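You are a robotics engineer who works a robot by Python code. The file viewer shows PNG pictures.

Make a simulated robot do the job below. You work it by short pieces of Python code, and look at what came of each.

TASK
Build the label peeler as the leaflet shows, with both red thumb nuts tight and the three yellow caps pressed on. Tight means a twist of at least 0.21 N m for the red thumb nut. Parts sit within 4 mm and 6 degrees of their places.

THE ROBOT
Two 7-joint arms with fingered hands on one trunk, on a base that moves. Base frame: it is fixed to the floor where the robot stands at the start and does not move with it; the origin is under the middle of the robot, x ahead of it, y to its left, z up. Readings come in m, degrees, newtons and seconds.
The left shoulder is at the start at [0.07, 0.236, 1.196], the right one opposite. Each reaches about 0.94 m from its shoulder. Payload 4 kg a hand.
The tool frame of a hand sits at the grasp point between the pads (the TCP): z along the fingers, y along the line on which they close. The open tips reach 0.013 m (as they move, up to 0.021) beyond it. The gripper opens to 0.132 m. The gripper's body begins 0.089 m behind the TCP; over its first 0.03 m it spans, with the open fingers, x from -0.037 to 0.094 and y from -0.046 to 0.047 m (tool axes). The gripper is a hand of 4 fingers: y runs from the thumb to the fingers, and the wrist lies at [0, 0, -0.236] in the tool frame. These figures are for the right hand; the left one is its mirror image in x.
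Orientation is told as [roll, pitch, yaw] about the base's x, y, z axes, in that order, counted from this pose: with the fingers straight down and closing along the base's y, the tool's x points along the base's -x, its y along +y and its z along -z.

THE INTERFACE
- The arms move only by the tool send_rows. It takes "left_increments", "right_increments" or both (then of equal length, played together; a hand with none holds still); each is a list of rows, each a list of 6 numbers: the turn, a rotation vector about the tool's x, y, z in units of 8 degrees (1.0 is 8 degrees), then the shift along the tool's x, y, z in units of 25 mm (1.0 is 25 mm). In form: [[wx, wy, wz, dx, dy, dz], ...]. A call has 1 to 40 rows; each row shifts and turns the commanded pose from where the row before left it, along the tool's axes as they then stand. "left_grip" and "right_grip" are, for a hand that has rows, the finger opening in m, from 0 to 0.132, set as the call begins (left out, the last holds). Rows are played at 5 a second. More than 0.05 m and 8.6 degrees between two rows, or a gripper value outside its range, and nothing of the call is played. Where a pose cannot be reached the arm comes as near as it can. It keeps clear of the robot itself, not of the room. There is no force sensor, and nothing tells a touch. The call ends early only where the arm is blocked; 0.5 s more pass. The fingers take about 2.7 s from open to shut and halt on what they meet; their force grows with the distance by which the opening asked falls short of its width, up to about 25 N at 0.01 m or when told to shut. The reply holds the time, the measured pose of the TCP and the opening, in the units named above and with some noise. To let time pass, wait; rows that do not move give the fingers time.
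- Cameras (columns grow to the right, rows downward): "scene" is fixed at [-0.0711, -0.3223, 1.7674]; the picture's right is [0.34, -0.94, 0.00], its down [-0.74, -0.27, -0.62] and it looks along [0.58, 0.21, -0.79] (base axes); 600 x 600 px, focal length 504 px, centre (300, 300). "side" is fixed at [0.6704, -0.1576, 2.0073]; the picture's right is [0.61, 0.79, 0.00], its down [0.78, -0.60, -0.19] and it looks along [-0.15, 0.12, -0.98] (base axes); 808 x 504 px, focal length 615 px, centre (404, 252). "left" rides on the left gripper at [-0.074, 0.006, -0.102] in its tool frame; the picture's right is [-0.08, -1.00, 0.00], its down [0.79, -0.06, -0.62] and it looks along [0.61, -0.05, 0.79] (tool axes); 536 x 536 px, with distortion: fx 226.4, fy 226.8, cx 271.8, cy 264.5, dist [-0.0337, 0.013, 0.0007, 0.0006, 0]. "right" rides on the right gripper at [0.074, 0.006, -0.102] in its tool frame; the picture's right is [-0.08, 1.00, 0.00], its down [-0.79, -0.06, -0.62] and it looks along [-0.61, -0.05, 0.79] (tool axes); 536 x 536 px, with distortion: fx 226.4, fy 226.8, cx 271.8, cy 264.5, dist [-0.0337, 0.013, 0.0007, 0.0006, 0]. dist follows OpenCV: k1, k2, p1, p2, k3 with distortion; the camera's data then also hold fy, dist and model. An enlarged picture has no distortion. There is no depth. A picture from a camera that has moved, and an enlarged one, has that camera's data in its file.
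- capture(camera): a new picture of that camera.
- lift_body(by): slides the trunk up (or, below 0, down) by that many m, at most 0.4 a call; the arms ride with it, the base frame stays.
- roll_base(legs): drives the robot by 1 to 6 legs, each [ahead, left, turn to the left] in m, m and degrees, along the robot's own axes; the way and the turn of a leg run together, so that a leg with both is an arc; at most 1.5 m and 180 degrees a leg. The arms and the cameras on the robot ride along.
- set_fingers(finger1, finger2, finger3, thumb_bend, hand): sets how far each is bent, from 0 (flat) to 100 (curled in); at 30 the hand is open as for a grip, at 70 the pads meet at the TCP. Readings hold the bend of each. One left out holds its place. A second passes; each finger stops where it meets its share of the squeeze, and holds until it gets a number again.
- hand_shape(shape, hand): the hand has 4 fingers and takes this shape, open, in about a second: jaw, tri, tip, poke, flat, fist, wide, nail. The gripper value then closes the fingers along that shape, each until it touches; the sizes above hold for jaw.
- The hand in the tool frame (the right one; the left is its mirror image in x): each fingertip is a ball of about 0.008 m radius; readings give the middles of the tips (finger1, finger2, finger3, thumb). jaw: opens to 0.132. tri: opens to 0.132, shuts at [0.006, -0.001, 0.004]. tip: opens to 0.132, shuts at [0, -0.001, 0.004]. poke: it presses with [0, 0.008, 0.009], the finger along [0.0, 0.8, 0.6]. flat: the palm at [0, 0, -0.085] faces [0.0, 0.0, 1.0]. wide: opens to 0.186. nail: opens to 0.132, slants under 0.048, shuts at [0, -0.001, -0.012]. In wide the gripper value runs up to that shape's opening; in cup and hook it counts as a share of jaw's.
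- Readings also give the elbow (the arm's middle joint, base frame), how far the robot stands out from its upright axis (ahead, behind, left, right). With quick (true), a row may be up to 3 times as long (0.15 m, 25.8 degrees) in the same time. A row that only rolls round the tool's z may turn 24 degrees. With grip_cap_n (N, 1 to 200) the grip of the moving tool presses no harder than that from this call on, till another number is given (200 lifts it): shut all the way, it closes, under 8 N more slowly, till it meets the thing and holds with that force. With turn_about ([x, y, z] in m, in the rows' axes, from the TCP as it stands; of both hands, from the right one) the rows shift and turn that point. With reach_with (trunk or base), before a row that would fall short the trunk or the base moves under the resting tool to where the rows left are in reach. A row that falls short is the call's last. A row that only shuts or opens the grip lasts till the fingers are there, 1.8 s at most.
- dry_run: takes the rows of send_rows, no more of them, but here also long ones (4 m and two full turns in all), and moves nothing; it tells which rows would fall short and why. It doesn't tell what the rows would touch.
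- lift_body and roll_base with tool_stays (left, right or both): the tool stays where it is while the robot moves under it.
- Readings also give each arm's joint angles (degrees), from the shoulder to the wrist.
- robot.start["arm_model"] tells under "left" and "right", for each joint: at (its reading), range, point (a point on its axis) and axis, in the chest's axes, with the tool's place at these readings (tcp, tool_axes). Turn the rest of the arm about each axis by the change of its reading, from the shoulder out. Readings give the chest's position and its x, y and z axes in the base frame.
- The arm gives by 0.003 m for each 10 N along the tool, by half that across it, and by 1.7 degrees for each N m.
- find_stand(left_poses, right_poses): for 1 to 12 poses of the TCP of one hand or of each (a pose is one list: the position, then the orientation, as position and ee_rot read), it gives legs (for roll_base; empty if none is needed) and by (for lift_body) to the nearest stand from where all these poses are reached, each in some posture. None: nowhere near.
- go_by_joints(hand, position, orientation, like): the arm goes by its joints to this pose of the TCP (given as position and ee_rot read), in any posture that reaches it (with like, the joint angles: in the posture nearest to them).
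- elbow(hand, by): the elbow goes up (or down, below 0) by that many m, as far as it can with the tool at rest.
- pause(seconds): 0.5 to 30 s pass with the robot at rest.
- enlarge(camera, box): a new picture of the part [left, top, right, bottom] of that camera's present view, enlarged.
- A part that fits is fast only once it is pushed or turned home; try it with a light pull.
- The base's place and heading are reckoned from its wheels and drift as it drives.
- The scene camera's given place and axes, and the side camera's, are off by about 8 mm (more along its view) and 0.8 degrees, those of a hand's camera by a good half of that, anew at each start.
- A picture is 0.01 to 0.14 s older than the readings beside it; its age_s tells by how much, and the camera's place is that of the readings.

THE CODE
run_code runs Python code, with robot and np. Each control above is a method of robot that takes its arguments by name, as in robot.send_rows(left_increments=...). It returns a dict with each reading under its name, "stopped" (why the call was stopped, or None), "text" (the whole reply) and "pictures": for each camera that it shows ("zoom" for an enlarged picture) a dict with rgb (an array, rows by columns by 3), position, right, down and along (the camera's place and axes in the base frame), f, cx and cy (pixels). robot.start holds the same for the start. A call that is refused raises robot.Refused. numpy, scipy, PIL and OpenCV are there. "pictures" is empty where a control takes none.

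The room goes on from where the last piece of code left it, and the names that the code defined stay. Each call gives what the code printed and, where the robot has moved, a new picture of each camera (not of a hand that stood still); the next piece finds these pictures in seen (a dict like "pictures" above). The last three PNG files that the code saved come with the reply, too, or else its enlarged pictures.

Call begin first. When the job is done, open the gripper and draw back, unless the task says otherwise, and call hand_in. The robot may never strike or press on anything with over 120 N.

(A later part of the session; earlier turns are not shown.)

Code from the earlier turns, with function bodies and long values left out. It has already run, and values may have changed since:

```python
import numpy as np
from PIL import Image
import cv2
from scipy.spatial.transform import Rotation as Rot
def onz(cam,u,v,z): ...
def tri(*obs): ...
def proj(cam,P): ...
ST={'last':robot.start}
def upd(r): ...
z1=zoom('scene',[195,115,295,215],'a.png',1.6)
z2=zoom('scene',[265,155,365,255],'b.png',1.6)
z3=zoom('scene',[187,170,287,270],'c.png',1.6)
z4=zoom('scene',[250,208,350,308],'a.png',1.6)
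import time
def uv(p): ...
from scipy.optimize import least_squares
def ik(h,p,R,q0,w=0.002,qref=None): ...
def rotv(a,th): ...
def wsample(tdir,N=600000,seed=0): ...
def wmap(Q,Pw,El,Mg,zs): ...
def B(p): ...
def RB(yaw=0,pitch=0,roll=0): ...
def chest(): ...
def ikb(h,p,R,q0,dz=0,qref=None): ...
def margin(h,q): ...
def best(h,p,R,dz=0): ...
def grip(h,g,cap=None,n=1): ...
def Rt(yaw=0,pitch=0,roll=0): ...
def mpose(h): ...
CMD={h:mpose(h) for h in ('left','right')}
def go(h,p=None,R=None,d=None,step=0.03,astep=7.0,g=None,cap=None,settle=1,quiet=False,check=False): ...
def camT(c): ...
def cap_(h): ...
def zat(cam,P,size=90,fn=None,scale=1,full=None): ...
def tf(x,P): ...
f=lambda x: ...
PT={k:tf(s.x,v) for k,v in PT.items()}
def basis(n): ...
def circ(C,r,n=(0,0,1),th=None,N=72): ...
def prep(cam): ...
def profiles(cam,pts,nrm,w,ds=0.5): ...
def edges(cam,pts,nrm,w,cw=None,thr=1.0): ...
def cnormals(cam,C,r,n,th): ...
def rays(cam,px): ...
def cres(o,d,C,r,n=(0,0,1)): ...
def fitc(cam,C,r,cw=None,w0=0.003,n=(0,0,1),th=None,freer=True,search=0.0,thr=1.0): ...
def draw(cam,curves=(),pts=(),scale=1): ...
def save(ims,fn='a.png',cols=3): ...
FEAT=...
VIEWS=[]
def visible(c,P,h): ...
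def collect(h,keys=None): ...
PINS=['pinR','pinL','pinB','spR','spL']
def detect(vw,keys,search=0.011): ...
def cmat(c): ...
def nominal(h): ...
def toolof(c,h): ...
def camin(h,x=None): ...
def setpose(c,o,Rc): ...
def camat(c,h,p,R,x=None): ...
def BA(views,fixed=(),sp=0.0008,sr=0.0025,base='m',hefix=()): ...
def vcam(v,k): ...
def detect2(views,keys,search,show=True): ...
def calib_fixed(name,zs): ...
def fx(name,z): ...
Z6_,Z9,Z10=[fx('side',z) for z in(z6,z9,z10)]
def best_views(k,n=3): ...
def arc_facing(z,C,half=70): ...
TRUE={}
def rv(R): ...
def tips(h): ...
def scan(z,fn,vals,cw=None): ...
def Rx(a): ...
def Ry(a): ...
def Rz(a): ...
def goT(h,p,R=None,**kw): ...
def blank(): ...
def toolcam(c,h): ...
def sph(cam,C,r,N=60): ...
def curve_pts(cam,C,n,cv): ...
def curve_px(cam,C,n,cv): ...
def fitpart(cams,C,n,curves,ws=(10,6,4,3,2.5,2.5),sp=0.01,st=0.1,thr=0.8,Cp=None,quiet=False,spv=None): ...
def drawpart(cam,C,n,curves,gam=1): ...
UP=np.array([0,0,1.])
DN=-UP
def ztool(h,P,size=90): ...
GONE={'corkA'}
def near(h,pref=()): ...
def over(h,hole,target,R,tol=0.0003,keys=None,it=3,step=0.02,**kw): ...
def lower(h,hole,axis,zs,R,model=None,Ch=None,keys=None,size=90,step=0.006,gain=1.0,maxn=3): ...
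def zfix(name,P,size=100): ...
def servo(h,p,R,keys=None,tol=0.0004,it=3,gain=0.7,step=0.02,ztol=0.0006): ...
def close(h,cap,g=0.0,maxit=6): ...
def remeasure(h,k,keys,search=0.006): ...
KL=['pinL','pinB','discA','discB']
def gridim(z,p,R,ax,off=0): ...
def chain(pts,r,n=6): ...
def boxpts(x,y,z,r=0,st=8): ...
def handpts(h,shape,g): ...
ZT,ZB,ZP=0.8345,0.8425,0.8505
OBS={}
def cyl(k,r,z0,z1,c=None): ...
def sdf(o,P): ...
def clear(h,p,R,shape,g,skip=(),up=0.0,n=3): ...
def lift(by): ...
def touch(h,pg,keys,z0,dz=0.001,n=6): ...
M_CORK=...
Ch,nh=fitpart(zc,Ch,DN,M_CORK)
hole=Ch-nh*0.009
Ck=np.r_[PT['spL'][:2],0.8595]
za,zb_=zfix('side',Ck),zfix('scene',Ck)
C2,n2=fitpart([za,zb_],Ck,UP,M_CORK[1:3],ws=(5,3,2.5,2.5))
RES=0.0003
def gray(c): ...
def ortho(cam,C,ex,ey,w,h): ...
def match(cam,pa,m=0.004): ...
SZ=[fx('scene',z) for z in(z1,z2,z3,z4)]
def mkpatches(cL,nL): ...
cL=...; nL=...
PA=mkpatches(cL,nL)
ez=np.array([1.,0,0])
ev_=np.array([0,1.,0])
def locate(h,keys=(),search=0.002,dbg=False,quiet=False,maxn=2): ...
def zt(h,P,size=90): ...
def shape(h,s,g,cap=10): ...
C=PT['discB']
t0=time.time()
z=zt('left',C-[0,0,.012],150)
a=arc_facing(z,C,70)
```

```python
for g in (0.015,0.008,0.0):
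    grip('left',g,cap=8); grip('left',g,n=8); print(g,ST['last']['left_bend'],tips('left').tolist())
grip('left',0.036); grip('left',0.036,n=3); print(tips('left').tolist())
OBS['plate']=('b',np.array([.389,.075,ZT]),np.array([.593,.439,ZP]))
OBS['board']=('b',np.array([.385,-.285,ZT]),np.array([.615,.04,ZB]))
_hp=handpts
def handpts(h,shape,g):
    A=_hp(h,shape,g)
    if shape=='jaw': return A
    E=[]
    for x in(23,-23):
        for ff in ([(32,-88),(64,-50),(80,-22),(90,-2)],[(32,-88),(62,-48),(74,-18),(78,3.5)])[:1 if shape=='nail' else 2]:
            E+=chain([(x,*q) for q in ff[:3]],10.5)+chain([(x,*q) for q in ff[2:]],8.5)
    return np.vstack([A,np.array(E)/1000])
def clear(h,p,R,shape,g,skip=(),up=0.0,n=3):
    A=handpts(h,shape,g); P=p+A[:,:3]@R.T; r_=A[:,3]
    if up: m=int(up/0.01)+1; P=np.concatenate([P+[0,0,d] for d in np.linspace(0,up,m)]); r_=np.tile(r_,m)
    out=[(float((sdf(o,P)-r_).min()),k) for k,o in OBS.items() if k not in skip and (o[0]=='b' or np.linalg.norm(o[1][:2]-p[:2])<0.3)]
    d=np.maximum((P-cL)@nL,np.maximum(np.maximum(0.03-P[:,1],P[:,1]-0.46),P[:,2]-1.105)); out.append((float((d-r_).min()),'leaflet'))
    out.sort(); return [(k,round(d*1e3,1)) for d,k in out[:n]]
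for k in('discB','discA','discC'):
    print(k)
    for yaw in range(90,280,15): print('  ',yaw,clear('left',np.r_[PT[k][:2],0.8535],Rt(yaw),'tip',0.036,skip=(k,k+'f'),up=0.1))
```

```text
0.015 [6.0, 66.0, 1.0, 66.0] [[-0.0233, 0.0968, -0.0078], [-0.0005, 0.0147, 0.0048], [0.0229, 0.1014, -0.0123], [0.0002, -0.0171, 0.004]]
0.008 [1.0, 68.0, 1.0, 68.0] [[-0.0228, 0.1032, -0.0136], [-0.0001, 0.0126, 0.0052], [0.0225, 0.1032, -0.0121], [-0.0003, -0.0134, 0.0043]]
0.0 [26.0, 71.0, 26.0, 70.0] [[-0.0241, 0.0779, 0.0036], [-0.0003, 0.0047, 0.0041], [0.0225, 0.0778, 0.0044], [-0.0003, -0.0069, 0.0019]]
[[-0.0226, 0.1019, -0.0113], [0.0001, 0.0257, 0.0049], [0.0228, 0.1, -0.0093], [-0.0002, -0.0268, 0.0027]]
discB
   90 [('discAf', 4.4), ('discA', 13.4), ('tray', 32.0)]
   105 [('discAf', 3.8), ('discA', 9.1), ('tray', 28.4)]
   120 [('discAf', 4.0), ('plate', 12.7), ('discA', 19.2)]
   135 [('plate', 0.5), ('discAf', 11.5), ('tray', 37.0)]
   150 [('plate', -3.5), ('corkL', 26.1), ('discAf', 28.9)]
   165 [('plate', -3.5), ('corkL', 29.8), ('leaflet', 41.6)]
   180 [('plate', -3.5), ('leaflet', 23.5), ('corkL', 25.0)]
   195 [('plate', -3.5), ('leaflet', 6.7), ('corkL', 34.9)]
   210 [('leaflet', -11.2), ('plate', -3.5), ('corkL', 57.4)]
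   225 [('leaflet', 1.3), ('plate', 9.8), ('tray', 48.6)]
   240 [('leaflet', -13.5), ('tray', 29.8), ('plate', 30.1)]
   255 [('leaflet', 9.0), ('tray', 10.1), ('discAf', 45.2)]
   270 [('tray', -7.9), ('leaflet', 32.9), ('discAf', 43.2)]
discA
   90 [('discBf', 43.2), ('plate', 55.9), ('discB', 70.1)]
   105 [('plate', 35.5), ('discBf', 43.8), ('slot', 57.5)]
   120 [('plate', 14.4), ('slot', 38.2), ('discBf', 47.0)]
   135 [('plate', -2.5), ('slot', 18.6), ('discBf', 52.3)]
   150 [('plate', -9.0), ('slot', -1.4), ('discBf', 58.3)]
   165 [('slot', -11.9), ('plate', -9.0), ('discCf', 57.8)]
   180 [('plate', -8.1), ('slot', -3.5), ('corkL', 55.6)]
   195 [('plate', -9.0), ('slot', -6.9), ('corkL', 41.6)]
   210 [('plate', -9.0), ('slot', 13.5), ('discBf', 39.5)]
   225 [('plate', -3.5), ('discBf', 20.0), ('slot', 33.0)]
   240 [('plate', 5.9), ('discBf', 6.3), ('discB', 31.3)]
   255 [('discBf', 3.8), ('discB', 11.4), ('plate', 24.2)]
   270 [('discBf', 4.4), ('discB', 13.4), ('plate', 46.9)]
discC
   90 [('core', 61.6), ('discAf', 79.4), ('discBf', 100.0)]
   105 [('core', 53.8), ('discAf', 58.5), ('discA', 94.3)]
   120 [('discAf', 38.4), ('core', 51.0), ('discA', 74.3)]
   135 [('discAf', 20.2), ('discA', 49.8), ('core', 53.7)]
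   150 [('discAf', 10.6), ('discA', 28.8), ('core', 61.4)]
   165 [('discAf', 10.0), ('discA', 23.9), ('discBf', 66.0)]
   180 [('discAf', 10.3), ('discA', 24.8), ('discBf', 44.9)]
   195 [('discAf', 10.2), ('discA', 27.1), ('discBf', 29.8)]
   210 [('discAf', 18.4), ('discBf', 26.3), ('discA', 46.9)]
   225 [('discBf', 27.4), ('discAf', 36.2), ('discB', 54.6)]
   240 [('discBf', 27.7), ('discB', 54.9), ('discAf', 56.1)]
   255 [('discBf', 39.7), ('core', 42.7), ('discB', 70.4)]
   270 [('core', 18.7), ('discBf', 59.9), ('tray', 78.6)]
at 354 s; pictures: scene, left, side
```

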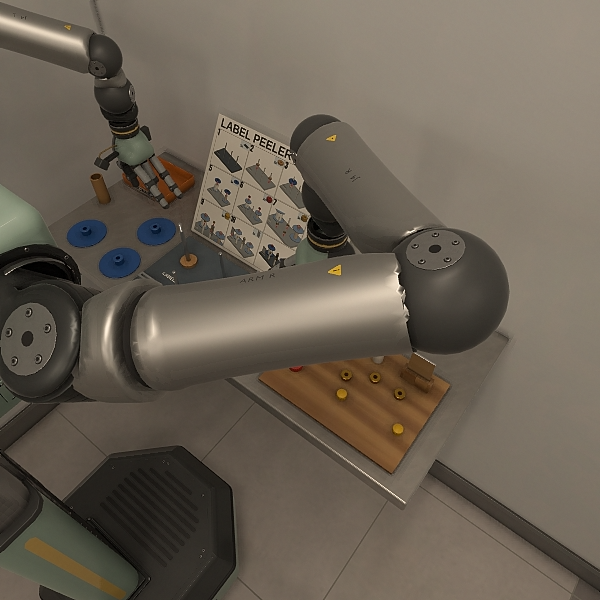

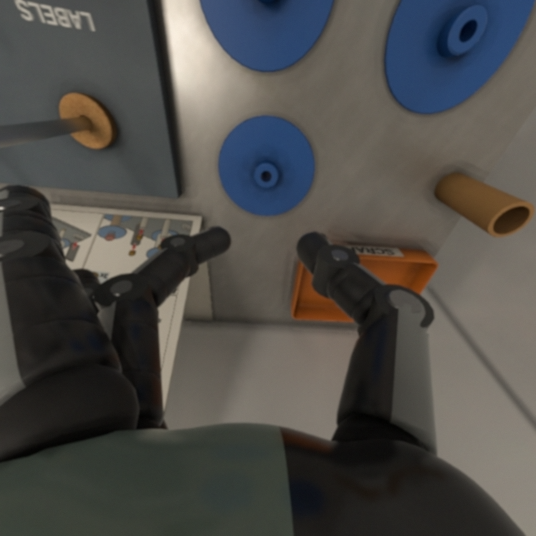

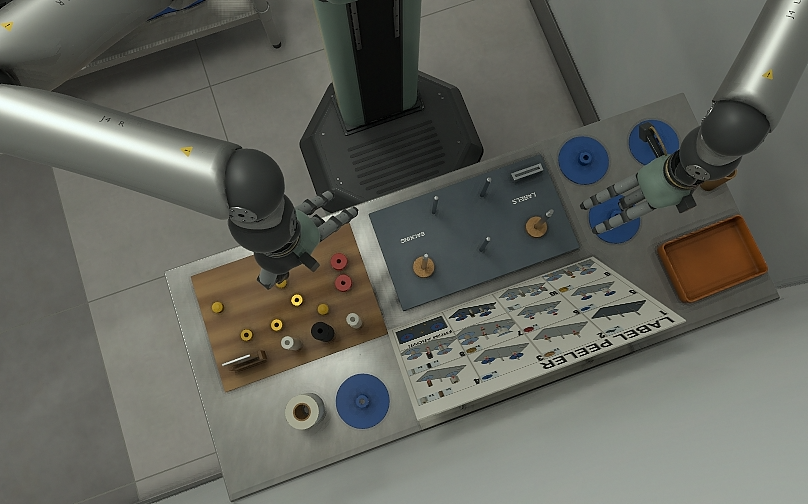

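```python
BL=[0.7,0,-0.7]
M_DISC=[('c',.0055,0,0,356,[0,0,1]),('c',.04985,-.016,100,260,BL),('c',.04985,-.018,-80,80,BL)]
def seepart(h,C,n,model,sizes=(90,),offs=None,gam=0.7,fn='a.png',**kw):
    ct=toolcam(cap_(h),h); zs=[toolcam(zat(h,np.array(C)+(0 if offs is None else np.array(offs[i])),s,full=ct),h) for i,s in enumerate(sizes)]
    C,n=fitpart(zs,np.array(C,float),n,model,**kw); ST['ims']=[drawpart(z,C,n,model,gam) for z in zs]; ST['zs']=zs
    if fn: save(ST['ims'],fn)
    return C,n
k='discA'; C=PT[k]; Rg=Rt(90)
go('left',[C[0],C[1],0.97],Rg,check=True,settle=0)
go('left',[C[0],C[1],0.885],Rg,check=True,settle=2)
KD=['discA','discB','discC']
locate('left',KD)
servo('left',np.r_[C[:2],0.858],Rg,KD)
goT('left',np.r_[C[:2],0.8535],Rg,settle=2,quiet=True); p,R=locate('left',KD)
Ch=R.T@(C-p); print('expected',Ch*1e3, R.T@UP)
Ch,nh=seepart('left',Ch,DN,M_DISC,(90,210),[[0,0,0],[0,0,.016]],fn='b.png')
close('left',7)
Ch,nh=seepart('left',Ch,DN,M_DISC,(90,210),[[0,0,0],[0,0,.016]])
```

```text
left t356.8 cmd [0.433  0.5174 0.97  ] err mm [-0.7 -0.8 -0.9] deg [-0.1 -0.   0. ] gap 0.0352 q [109, 57, -127, 129, -68, -5, -22]
left t357.9 cmd [0.433  0.5174 0.885 ] err mm [ 2.1 -1.3 -3.7] deg [-0.   0.1  0.2] gap 0.0352 q [93, 55, -124, 121, -61, -14, -28]
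  loc 6 ['discA', 'discB'] true [0.4336 0.5161 0.8824] true-cmd [ 0.63 -1.28 -2.64] [0.07 0.06 0.2 ] sd [0.04 0.07 0.1 ] res 1.2
  servo err mm [-0.52  0.19  0.71] n (4, 2) tries 3 true-cmd [ 0.1  0.5 -0.2] [-0.02  0.01  0.21]
  loc 4 ['discA', 'discB'] true [0.4334 0.5181 0.8531] true-cmd [ 0.5   1.14 -0.66] [0.01 0.03 0.2 ] sd [0.03 0.06 0.09] res 0.8
expected [0.6614 0.4307 0.4194] [-0.0002  0.0006 -1.    ]
  part C [0.57 0.43 0.28] n [-0.0018  0.0027 -1.    ] inl [1.0, 0.47, 0.0, 1.0, 0.65, 0.33] rms 0.43 sd [0.07 0.02 0.11] [0.06 0.09]
  closed after 3 gap 0.0198 [[-0.0227, 0.0908, -0.0029], [-0.0002, 0.0182, 0.0048], [0.0231, 0.0914, -0.0032], [0.0, -0.0199, 0.0041]]
  part C [ 0.97 -0.71  0.35] n [-0.0022  0.0031 -1.    ] inl [1.0, 0.42, 0.0, 1.0, 0.53, 0.5] rms 0.43 sd [0.06 0.02 0.09] [0.05 0.1 ]
at 364 s; pictures: scene, left, side, b.png, a.png
```

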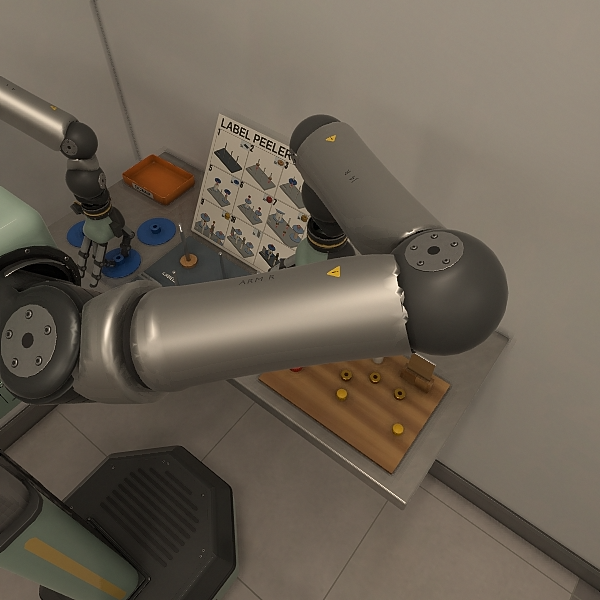

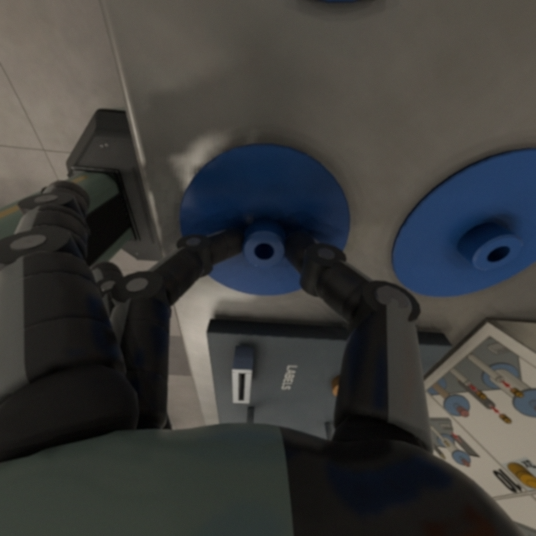

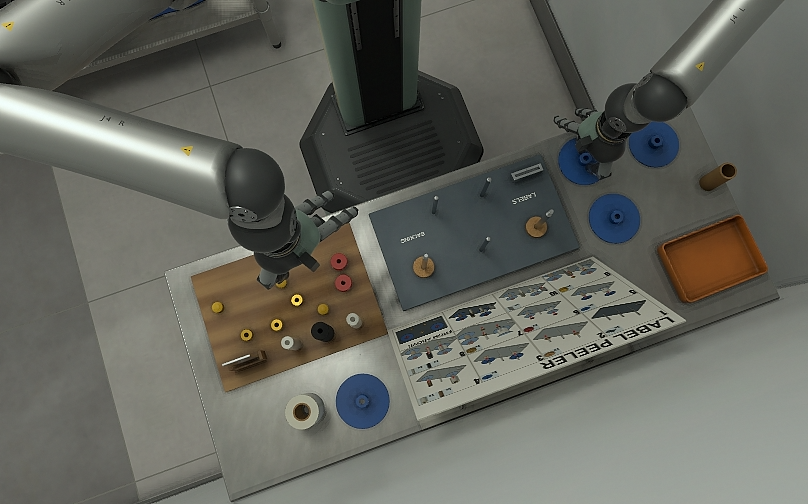

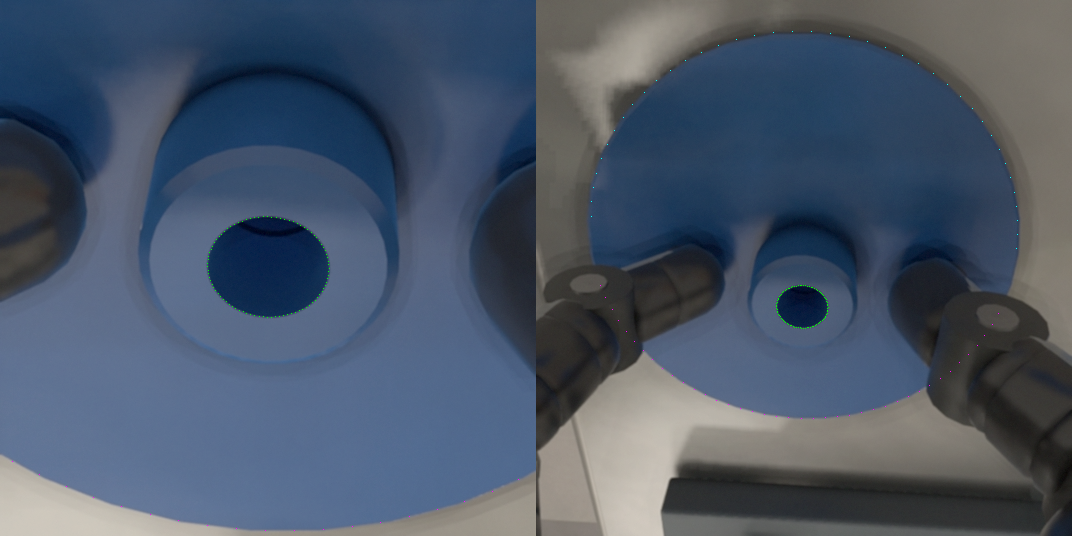

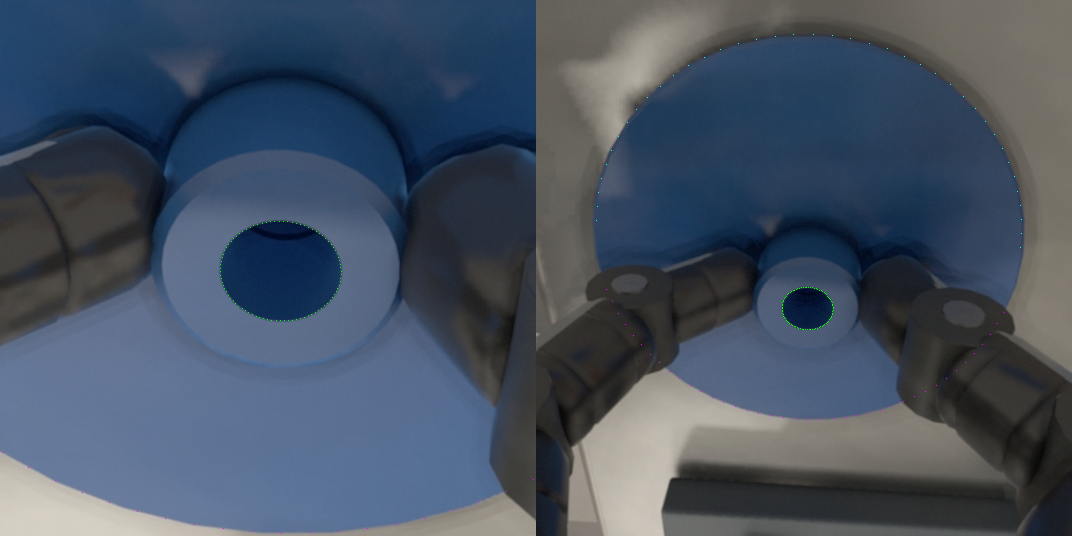

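```python
def gone(k):
    GONE.add(k); OBS.pop(k,None); OBS.pop(k+'f',None)
gone('discA')
go('left',d=[0,0,0.024],step=0.008,settle=2,quiet=True)
SD=dict(sizes=(90,210),offs=[[0,0,0],[0,0,.016]])
Ch,nh=seepart('left',Ch,DN,M_DISC,**SD); assert abs(Ch[2])<0.002
for k in('spR','spL'):
    for yaw in range(120,240,15): print(k,yaw,clear('left',np.r_[PT[k][:2],0.90],Rt(yaw),'tip',0.036,skip=(k,),up=0.1))
go('left',d=[0.02,0,0.16],step=0.02,settle=0,quiet=True)
go('left',[PT['spR'][0],PT['spR'][1],1.02],Rt(180),step=0.02,astep=5,settle=2,check=True)
locate('left',near('left'))
Ch,nh=seepart('left',Ch,DN,M_DISC,**SD)
```

```text
part C [ 1.   -0.7   0.48] n [-0.0054  0.0052 -1.    ] inl [1.0, 0.45, 0.0, 1.0, 0.57, 0.68] rms 0.40 sd [0.06 0.02 0.08] [0.05 0.11]
spR 120 [('corkR', 27.5), ('plate', 36.0), ('pinR', 51.7)]
spR 135 [('corkR', 27.5), ('plate', 36.0), ('pinR', 43.0)]
spR 150 [('corkR', 27.5), ('plate', 36.0), ('pinR', 43.1)]
spR 165 [('corkR', 27.5), ('plate', 36.0), ('pinR', 47.4)]
spR 180 [('corkR', 27.5), ('plate', 36.0), ('whA', 41.0)]
spR 195 [('corkR', 27.5), ('plate', 36.0), ('whA', 42.8)]
spR 210 [('corkR', 27.5), ('plate', 36.0), ('whA', 39.4)]
spR 225 [('leaflet', 25.3), ('corkR', 27.5), ('plate', 36.0)]
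spL 120 [('pinL', 5.9), ('slot', 23.4), ('corkL', 27.5)]
spL 135 [('pinL', 5.8), ('corkL', 27.5), ('plate', 36.0)]
spL 150 [('pinL', 12.5), ('pinB', 24.4), ('corkL', 27.5)]
spL 165 [('pinB', -0.3), ('corkL', 27.5), ('plate', 36.0)]
spL 180 [('pinB', 10.6), ('corkL', 27.5), ('plate', 36.0)]
spL 195 [('pinB', -2.9), ('corkL', 27.5), ('plate', 36.0)]
spL 210 [('pinB', 19.2), ('corkL', 27.5), ('plate', 36.0)]
spL 225 [('leaflet', 25.2), ('corkL', 27.5), ('plate', 36.0)]
left t372.1 cmd [0.5247 0.1418 1.02  ] err mm [ 1.5  0.2 -0.6] deg [-0.4 -0.   0. ] gap 0.0187 q [105, -6, -110, 84, -69, 16, 91]
  loc 30 ['pinR'] true [0.5265 0.1424 1.0198] true-cmd [ 1.85  0.62 -0.24] [-0.25  0.04  0.1 ] sd [0.09 0.06 0.11] res 1.4
  part C [ 1.12 -0.77  0.73] n [-0.0047  0.0231 -0.9997] inl [0.94, 0.45, 0.0, 0.96, 0.53, 0.68] rms 0.48 sd [0.06 0.02 0.08] [0.05 0.1 ]
at 372 s; pictures: scene, left, side, a.png
```

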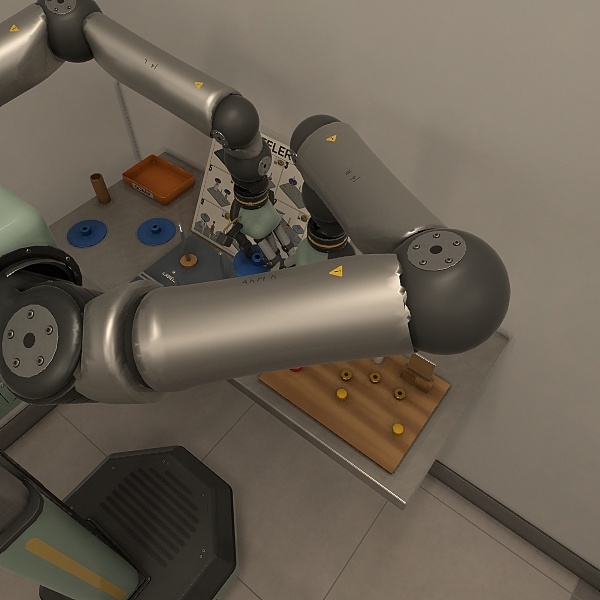

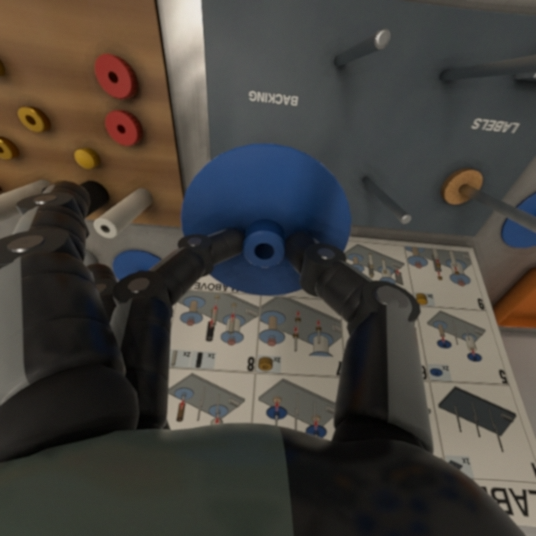

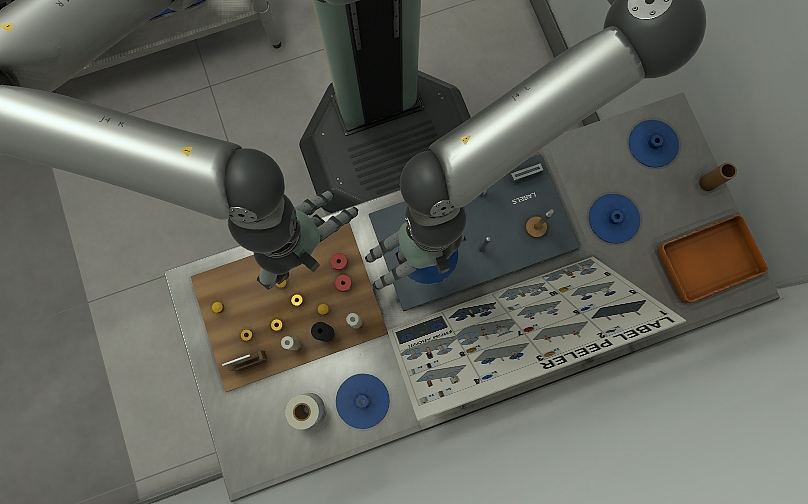

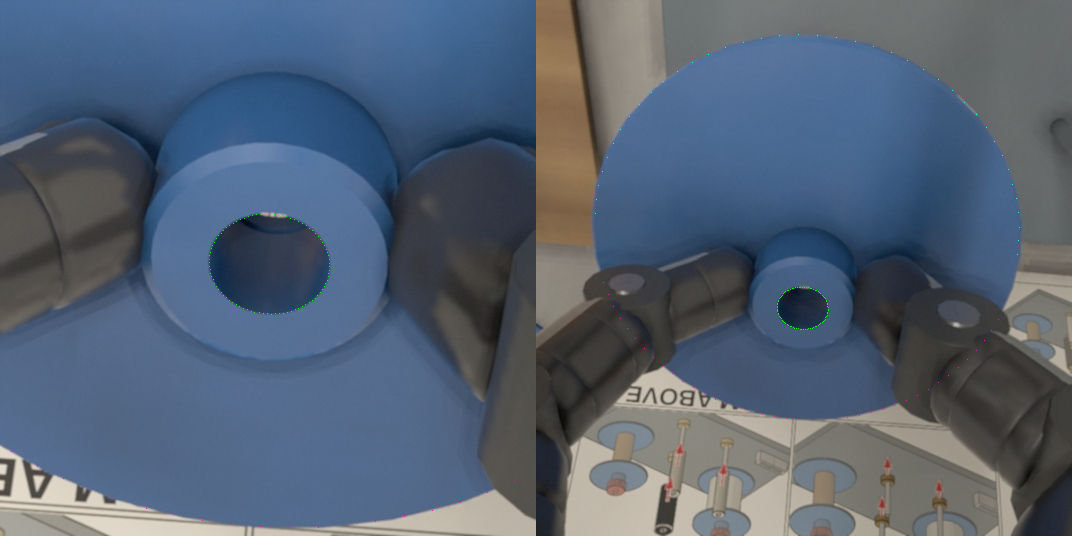

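```python
def level(h,nh,R):
    Re=TRUE[h][1]@CMD[h][1].T; n=Re@R@nh; ax=np.cross(n,UP)
    return Rot.from_rotvec(ax).as_matrix()@R
def lower(h,hole,axis,zs,model=None,Ch=None,nh=DN,keys=None,sd={},step=0.006,gain=0.6,lim=0.002):
    ims=[]
    for zz in zs:
        p,Rm=TRUE[h]; e=p+Rm@hole-np.r_[axis[:2],zz]
        go(h,d=[-e[0]*gain,-e[1]*gain,-e[2]],step=step,settle=1,quiet=True)
        p,Rm=locate(h,near(h) if keys is None else keys,quiet=True); e=p+Rm@hole-np.r_[axis[:2],zz]
        print('z %.4f err mm'%zz,np.round(e*1e3,2),'n',ST['nob'],'true-cmd',np.round((p-CMD[h][0])*1e3,1),'gap',ST['last'][h+'_finger_gap'])
        bad=e[2]>0.0025
        if model:
            C2,n2=seepart(h,Ch,nh,model,fn=None,**sd); ims.append(ST['ims'][0]); bad|=np.linalg.norm(C2-Ch)>lim or np.linalg.norm(n2-nh)>0.06
        if bad: print('MOVED/BLOCKED'); break
    if ims: save(ims)
    return not bad
go('right',[0.47,-0.17,1.08],Rt(30),check=True,quiet=True)
Ch,nh=seepart('left',Ch,nh,M_DISC,**SD); locate('left',near('left'))
Rp=level('left',nh,Rt(180)); hole=Ch-nh*0.018
over('left',hole,PT['spR']+[0,0,0.003],Rp,tol=0.0006,it=3)
lower('left',hole,PT['spR'],[0.970,0.958,0.948,0.936],M_DISC,Ch,nh,sd=SD)
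```

```text
part C [ 1.14 -0.77  0.75] n [-0.0047  0.0231 -0.9997] inl [0.94, 0.4, 0.0, 0.96, 0.55, 0.65] rms 0.48 sd [0.05 0.02 0.08] [0.06 0.11]
  loc 31 ['pinR'] true [0.5265 0.1423 1.0197] true-cmd [ 1.84  0.52 -0.33] [-0.25  0.07  0.06] sd [0.09 0.06 0.11] res 1.5
  over: err mm [ 0.31 -0.21 -0.74] n (30, 1) true-cmd [ 2.1  0.2 -1.1] [ 0.21 -0.01  0.06]
z 0.9700 err mm [ 0.21  0.4  -0.51] n (27, 1) true-cmd [ 2.2  0.6 -1.6] gap 0.0187
  part C [ 1.08 -0.76  0.68] n [-0.0066  0.0216 -0.9997] inl [1.0, 0.38, 0.0, 1.0, 0.55, 0.62] rms 0.43 sd [0.06 0.02 0.09] [0.06 0.1 ]
z 0.9580 err mm [ 0.23  0.42 -0.02] n (25, 1) true-cmd [ 2.4  0.9 -1.6] gap 0.0187
  part C [ 1.08 -0.75  0.67] n [-0.0081  0.0241 -0.9997] inl [0.92, 0.2, 0.0, 0.91, 0.4, 0.6] rms 0.49 sd [0.06 0.02 0.09] [0.08 0.12]
z 0.9480 err mm [0.54 0.45 0.71] n (22, 1) true-cmd [ 2.8  1.2 -0.9] gap 0.0185
  part C [ 1.24 -0.69  0.94] n [-0.0064  0.0191 -0.9998] inl [0.46, 0.38, 0.0, 0.53, 0.47, 0.62] rms 0.66 sd [0.05 0.02 0.09] [0.06 0.1 ]
z 0.9360 err mm [-0.53  0.43  0.57] n (19, 1) true-cmd [ 2.1  1.4 -0.3] gap 0.0185
  part C [ 1.24 -0.61  0.79] n [-0.0058  0.0214 -0.9998] inl [0.53, 0.28, 0.0, 0.56, 0.42, 0.65] rms 0.58 sd [0.05 0.02 0.09] [0.06 0.11]
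at 378 s; pictures: scene, right, left, side, a.png
```

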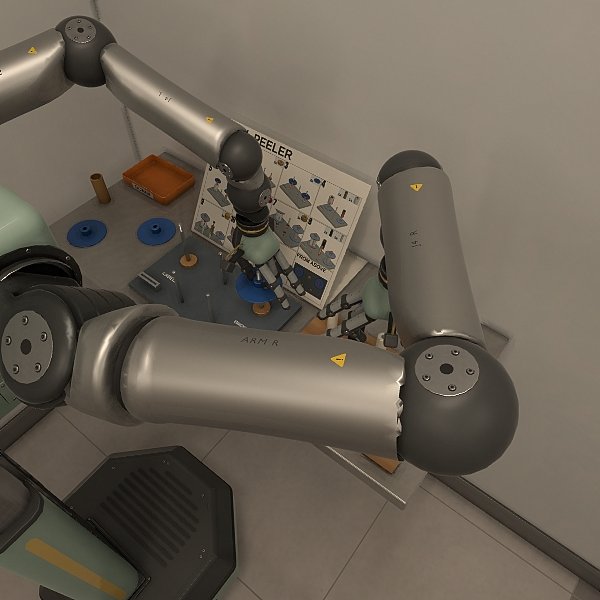

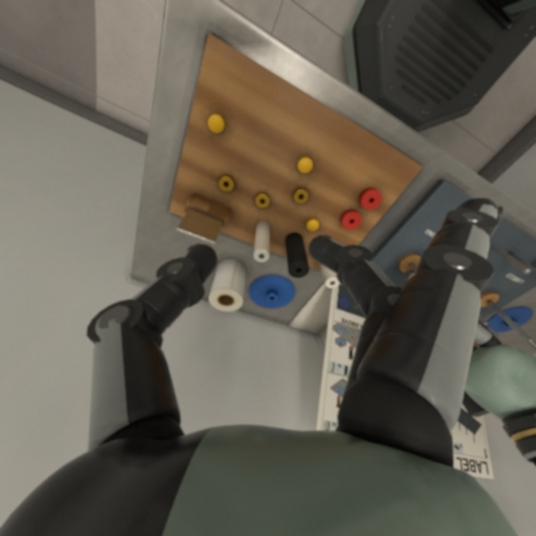

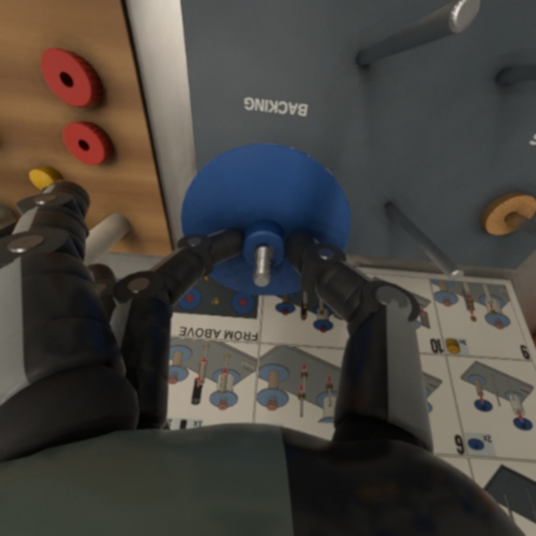

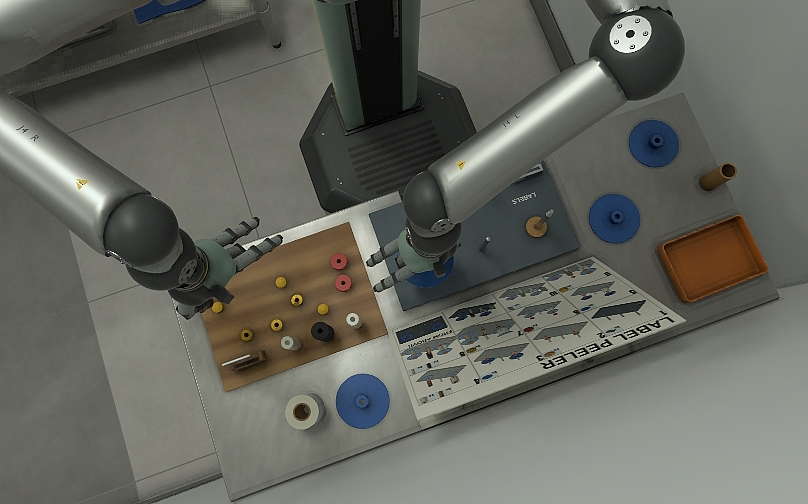

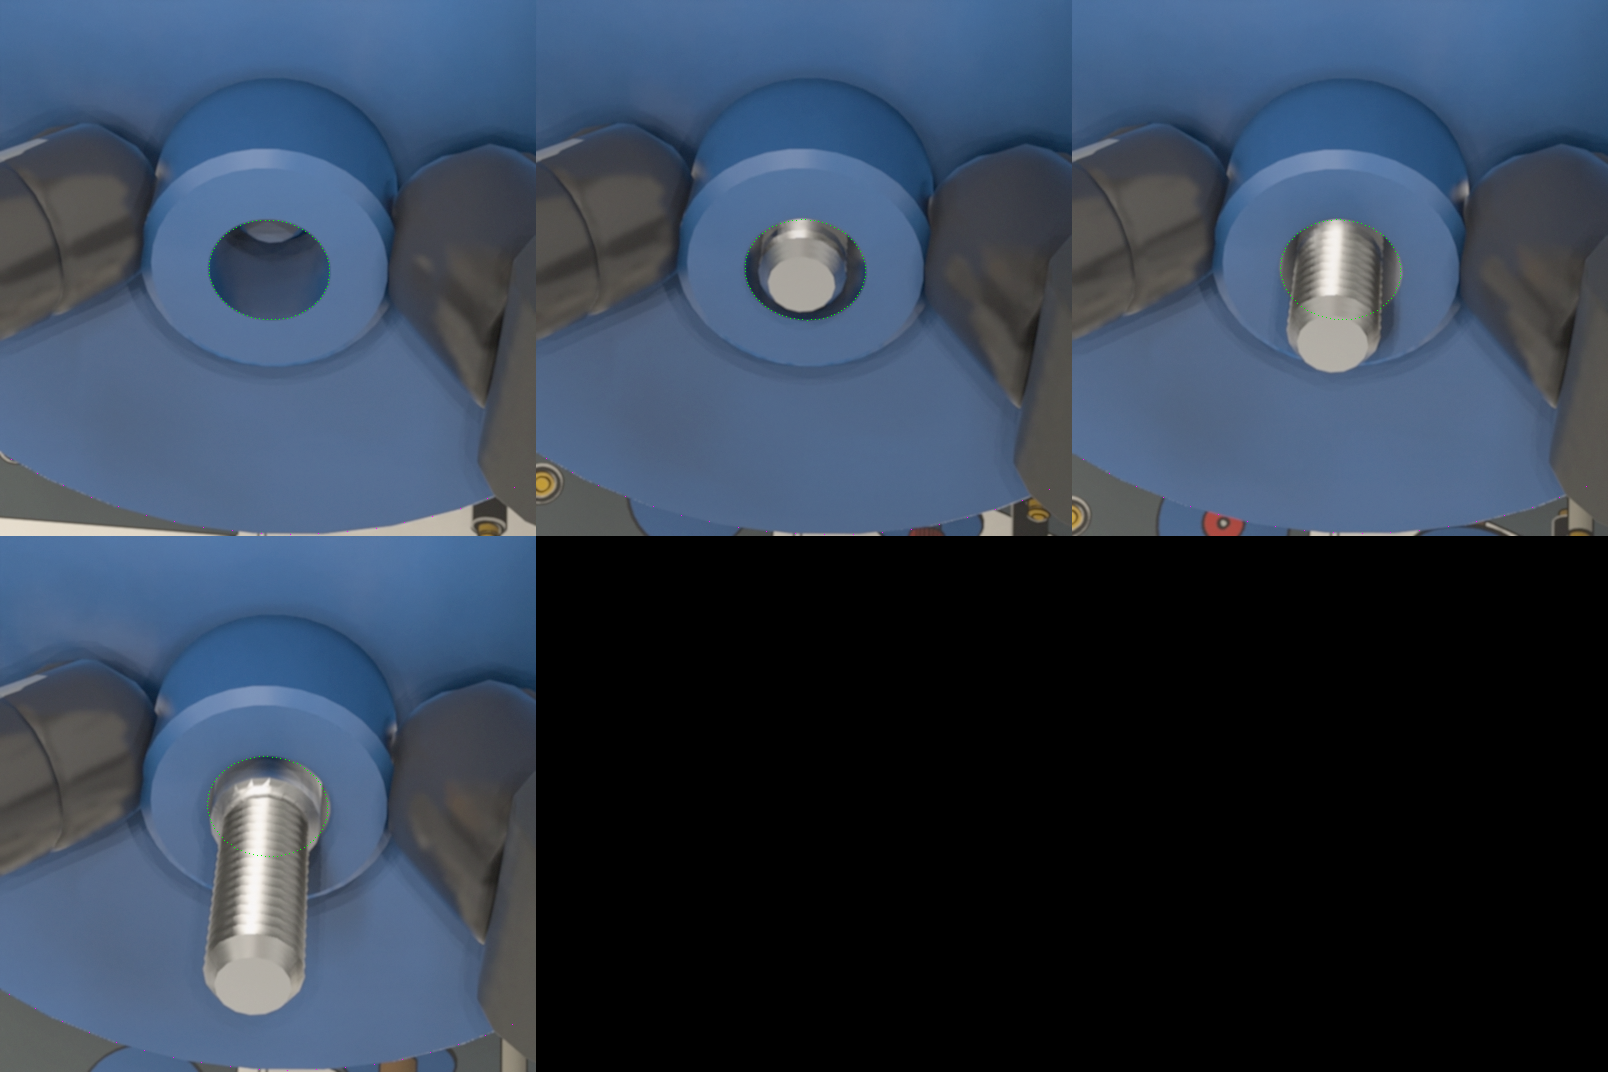

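```python
ok=lower('left',hole,PT['spR'],[0.916,0.897,0.880],M_DISC,Ch,nh,sd=SD,keys=[],gain=0.5,step=0.008)
assert ok
grip('left',0.036); grip('left',0.036,n=2)
go('left',d=[0,0,0.14],step=0.025,settle=1,quiet=True); locate('left')
Ck=np.r_[PT['spR'][:2],0.8775]; z=zt('left',Ck-[0,0,.012],150); C2,n2=fitpart(z,Ck,UP,M_DISC[1:]); save([drawpart(z,C2,n2,M_DISC)],'b.png')
cyl('dR',.012,ZP,.8775,PT['spR']); cyl('dRf',.05,ZP,.8625,PT['spR'])
def pickdisc(h,k,yaw,keys,zg=0.8535):
    global Ch,nh
    C=PT[k]; Rg=Rt(yaw); print(clear(h,np.r_[C[:2],zg],Rg,'tip',0.036,skip=(k,k+'f'),up=0.1))
    go(h,[C[0],C[1],1.02],Rg,check=True,settle=0,quiet=True,g=0.036)
    go(h,[C[0],C[1],0.885],Rg,check=True,settle=2)
    locate(h,keys); servo(h,np.r_[C[:2],0.858],Rg,keys,tol=0.0005)
    goT(h,np.r_[C[:2],zg],Rg,settle=2,quiet=True); p,R=locate(h,keys)
    Ch=R.T@(C-p); print('expected',Ch*1e3)
    close(h,7); gone(k)
    go(h,d=[0,0,0.024],step=0.008,settle=1,quiet=True)
    Ch,nh=seepart(h,Ch,DN,M_DISC,**SD); assert abs(Ch[2])<0.002
pickdisc('left','discB',100,['discB','discC','core'])
```

```text
z 0.9160 err mm [-0.91  0.68 -0.19] n (13, 0) true-cmd [ 1.4  1.9 -0.5] gap 0.0185
  part C [ 1.51 -0.59  0.74] n [-0.0124  0.016  -0.9998] inl [0.57, 0.3, 0.0, 0.54, 0.42, 0.6] rms 0.44 sd [0.06 0.02 0.09] [0.06 0.11]
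z 0.8970 err mm [-0.15  0.48 -1.15] n (13, 0) true-cmd [ 1.7  2.  -1.7] gap 0.0189
  part C [ 1.4  -0.64  0.86] n [-0.0079  0.0187 -0.9998] inl [0.52, 0.33, 0.0, 0.52, 0.45, 0.62] rms 0.45 sd [0.06 0.02 0.09] [0.06 0.11]
z 0.8800 err mm [0.34 0.43 1.26] n (11, 0) true-cmd [ 2.1  2.2 -0.4] gap 0.0202
  part C [ 1.28 -0.85  0.46] n [-0.0164  0.0004 -0.9999] inl [0.46, 0.28, 0.0, 0.47, 0.42, 0.55] rms 0.47 sd [0.06 0.02 0.09] [0.06 0.1 ]
  loc 40 [] true [0.5235 0.1402 1.0397] true-cmd [ 1.75  1.02 -0.73] [ 0.16 -0.07  0.05] sd [0.13 0.12 0.12] res 3.3
  part C [525.27 142.1  878.54] n [ 0.0194 -0.0029  0.9998] inl [0.9, 1.0] rms 0.26 sd [0.17 0.23 0.46] [0.59 0.53]
[('tray', 29.0), ('plate', 40.4), ('leaflet', 57.7)]
left t390.2 cmd [0.563  0.5264 0.885 ] err mm [-1.   3.8 -1.1] deg [0.2 0.  0.2] gap 0.0348 q [95, 44, -125, 96, -58, 1, -28]
  loc 5 ['discB'] true [0.5619 0.5299 0.8841] true-cmd [-1.13  3.49 -0.94] [0.1  0.18 0.33] sd [0.05 0.13 0.26] res 0.8
  servo err mm [-0.01  0.1  -0.7 ] n (3, 1) tries 3 true-cmd [-0.4  3.2 -1.3] [0.14 0.11 0.32]
  loc 2 ['discB'] true [0.5633 0.5259 0.854 ] true-cmd [-0.13  2.63 -0.8 ] [0.15 0.19 0.32] sd [0.04 0.16 0.24] res 0.4
expected [-0.5778  0.1916  1.122 ]
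  closed after 4 gap 0.018 [[-0.0229, 0.0781, 0.0045], [-0.0002, 0.0177, 0.0051], [0.0229, 0.0824, 0.0021], [0.0009, -0.0179, 0.0029]]
  part C [-0.5   0.77  0.87] n [-0.0076  0.0231 -0.9997] inl [1.0, 0.28, 0.0, 1.0, 0.55, 0.55] rms 0.46 sd [0.06 0.02 0.09] [0.06 0.11]
at 399 s; pictures: scene, left, side, b.png, a.png
```

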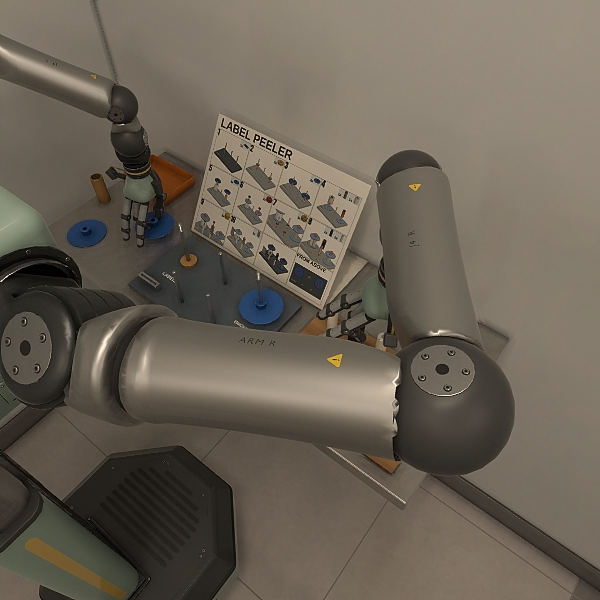

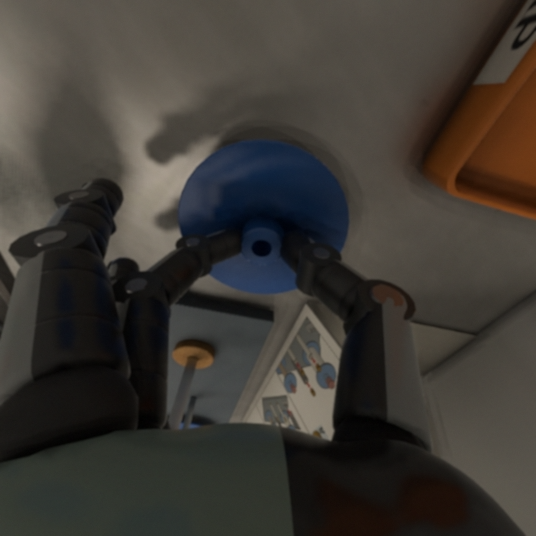

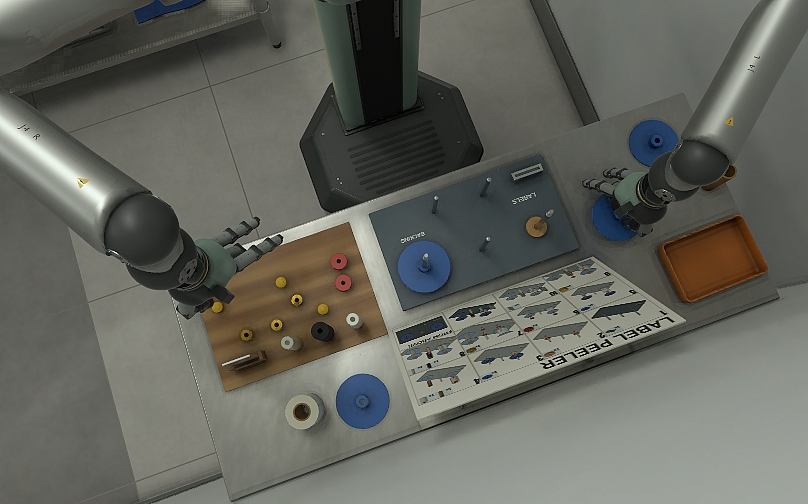

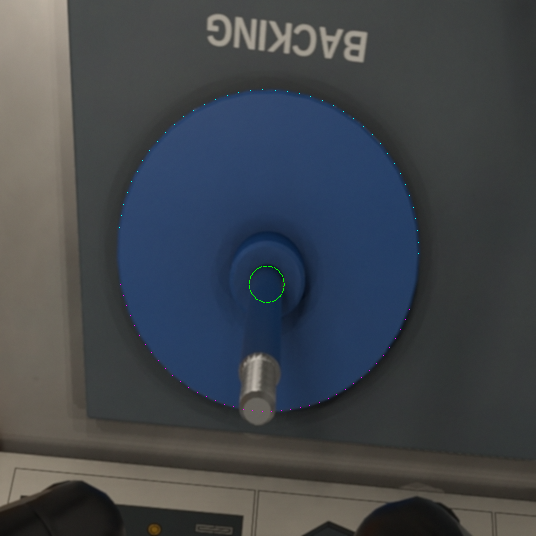

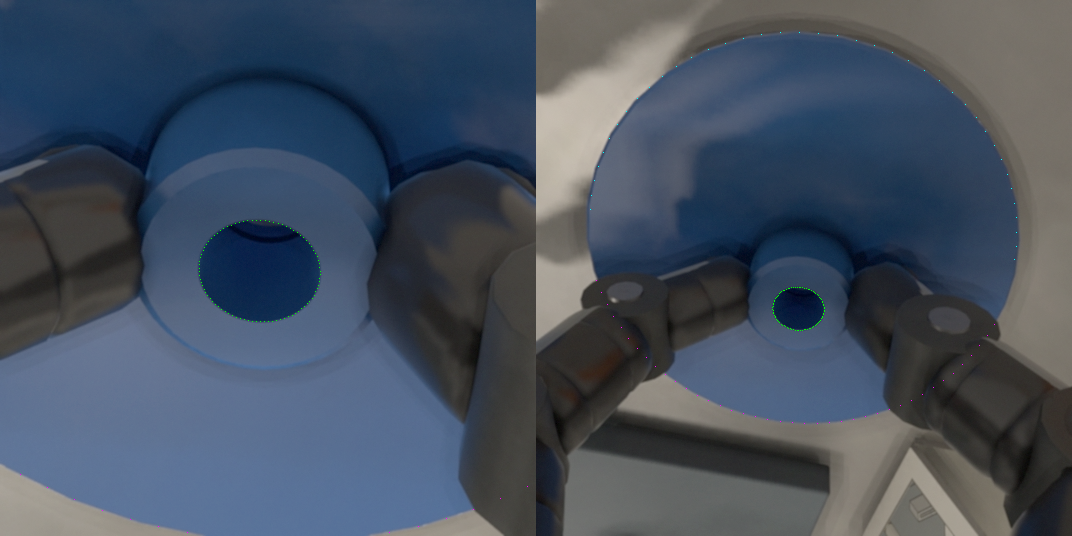

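```python
def placedisc(h,sp,yaw,zs,via=None):
    global Ch,nh,hole
    go(h,[CMD[h][0][0],CMD[h][0][1],1.03],step=0.02,settle=0,quiet=True)
    go(h,[PT[sp][0],PT[sp][1],1.02],Rt(yaw),step=0.02,astep=6,settle=2,check=True)
    locate(h,near(h)); Ch,nh=seepart(h,Ch,nh,M_DISC,**SD); assert abs(Ch[2])<0.003
    Rp=level(h,nh,Rt(yaw)); hole=Ch-nh*0.018
    e=over(h,hole,PT[sp]+[0,0,0.003],Rp,tol=0.0007,it=4); assert np.linalg.norm(e[:2])<0.0012
    return lower(h,hole,PT[sp],zs,M_DISC,Ch,nh,sd=SD,gain=0.5,step=0.007)
ok=placedisc('left','spL',210,[0.966,0.949,0.934,0.908,0.882]); assert ok
grip('left',0.036); grip('left',0.036,n=2)
go('left',d=[0,0,0.14],step=0.025,settle=1,quiet=True); locate('left')
cyl('dL',.012,ZP,.8775,PT['spL']); cyl('dLf',.05,ZP,.8625,PT['spL'])
go('left',[0.52,0.60,1.05],Rt(180),check=True,settle=2); print(uv(np.array(ST['last']['left_elbow'])))
ims=[]
for sp in('spR','spL'):
    Ck=np.r_[PT[sp][:2],0.8775]; za,zb_=zfix('side',Ck-[0,0,.01]),zfix('scene',Ck-[0,0,.01])
    C2,n2=fitpart([za,zb_],Ck,UP,M_DISC[1:],ws=(5,3,2.5,2.5)); ims+=[drawpart(za,C2,n2,M_DISC)[:,150:650],drawpart(zb_,C2,n2,M_DISC)[50:554]]
save(ims,'b.png',2)
```

```text
left t405.1 cmd [0.5282 0.3716 1.02  ] err mm [ 1.1  1.9 -1. ] deg [-0.   0.2  0.2] gap 0.018 q [106, 30, -113, 110, -72, 8, 109]
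  loc 9 ['pinB', 'discC'] true [0.5291 0.3737 1.0191] true-cmd [ 0.97  2.11 -0.93] [-0.    0.13  0.25] sd [0.08 0.12 0.1 ] res 1.6
  part C [-0.52  0.65  0.75] n [-0.0039  0.0194 -0.9998] inl [0.92, 0.33, 0.0, 0.92, 0.53, 0.65] rms 0.47 sd [0.06 0.02 0.08] [0.06 0.11]
  over: err mm [-0.04 -1.6  -0.38] n (7, 2) true-cmd [ 0.9  0.5 -1.3] [ 0.   -0.1   0.29]
  over: err mm [ 0.26  0.2  -0.18] n (7, 2) true-cmd [ 1.1  0.7 -1.5] [ 0.02 -0.09  0.29]
z 0.9660 err mm [ 0.    0.43 -0.1 ] n (6, 2) true-cmd [ 1.   1.  -1.6] gap 0.0182
  part C [-0.62  0.65  0.64] n [-0.0036  0.02   -0.9998] inl [1.0, 0.35, 0.0, 1.0, 0.53, 0.45] rms 0.47 sd [0.07 0.02 0.1 ] [0.06 0.11]
z 0.9490 err mm [-0.09  0.76 -0.26] n (5, 2) true-cmd [ 0.9  1.6 -1.8] gap 0.0182
  part C [-0.47  0.65  0.91] n [-0.0004  0.013  -0.9999] inl [0.46, 0.4, 0.0, 0.48, 0.53, 0.6] rms 0.68 sd [0.05 0.02 0.09] [0.06 0.11]
z 0.9340 err mm [-0.52  0.53  0.83] n (5, 2) true-cmd [ 0.4  1.7 -1. ] gap 0.0182
  part C [-0.53  0.79  0.91] n [-0.0065  0.02   -0.9998] inl [0.61, 0.35, 0.0, 0.63, 0.53, 0.6] rms 0.55 sd [0.06 0.02 0.09] [0.06 0.1 ]
z 0.9080 err mm [0.37 0.68 0.24] n (4, 1) true-cmd [ 1.1  2.1 -0.8] gap 0.0182
  part C [-0.49  0.86  1.07] n [-0.0042  0.0185 -0.9998] inl [0.4, 0.35, 0.0, 0.47, 0.42, 0.55] rms 0.52 sd [0.05 0.02 0.09] [0.06 0.1 ]
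z 0.8820 err mm [ 0.83  0.34 -0.37] n (3, 0) true-cmd [ 1.7  2.1 -1.1] gap 0.0182
  part C [-0.7   0.65  1.03] n [-0.0034  0.0171 -0.9998] inl [0.34, 0.33, 0.0, 0.39, 0.38, 0.57] rms 0.55 sd [0.06 0.03 0.1 ] [0.06 0.12]
  loc 19 [] true [0.5306 0.3736 1.0406] true-cmd [ 3.29  3.   -0.94] [-0.01 -0.06  0.26] sd [0.18 0.16 0.16] res 1.5
left t418.7 cmd [0.52 0.6  1.05] err mm [ 0.6  4.6 -1.3] deg [0.  0.  0.3] gap 0.035 q [120, 61, -126, 110, -76, 10, 47]
[0.2895 0.7651 1.423 ]
  part C [525.   142.26 877.6 ] n [-0.0017  0.0007  1.    ] inl [1.0, 1.0, 0.95, 0.97] rms 0.33 sd [0.08 0.08 0.12] [0.18 0.19]
  part C [528.22 372.32 877.59] n [-0.0064  0.0028  1.    ] inl [1.0, 1.0, 0.95, 0.8] rms 0.36 sd [0.08 0.09 0.14] [0.17 0.14]
at 419 s; pictures: scene, left, side, a.png, b.png
```

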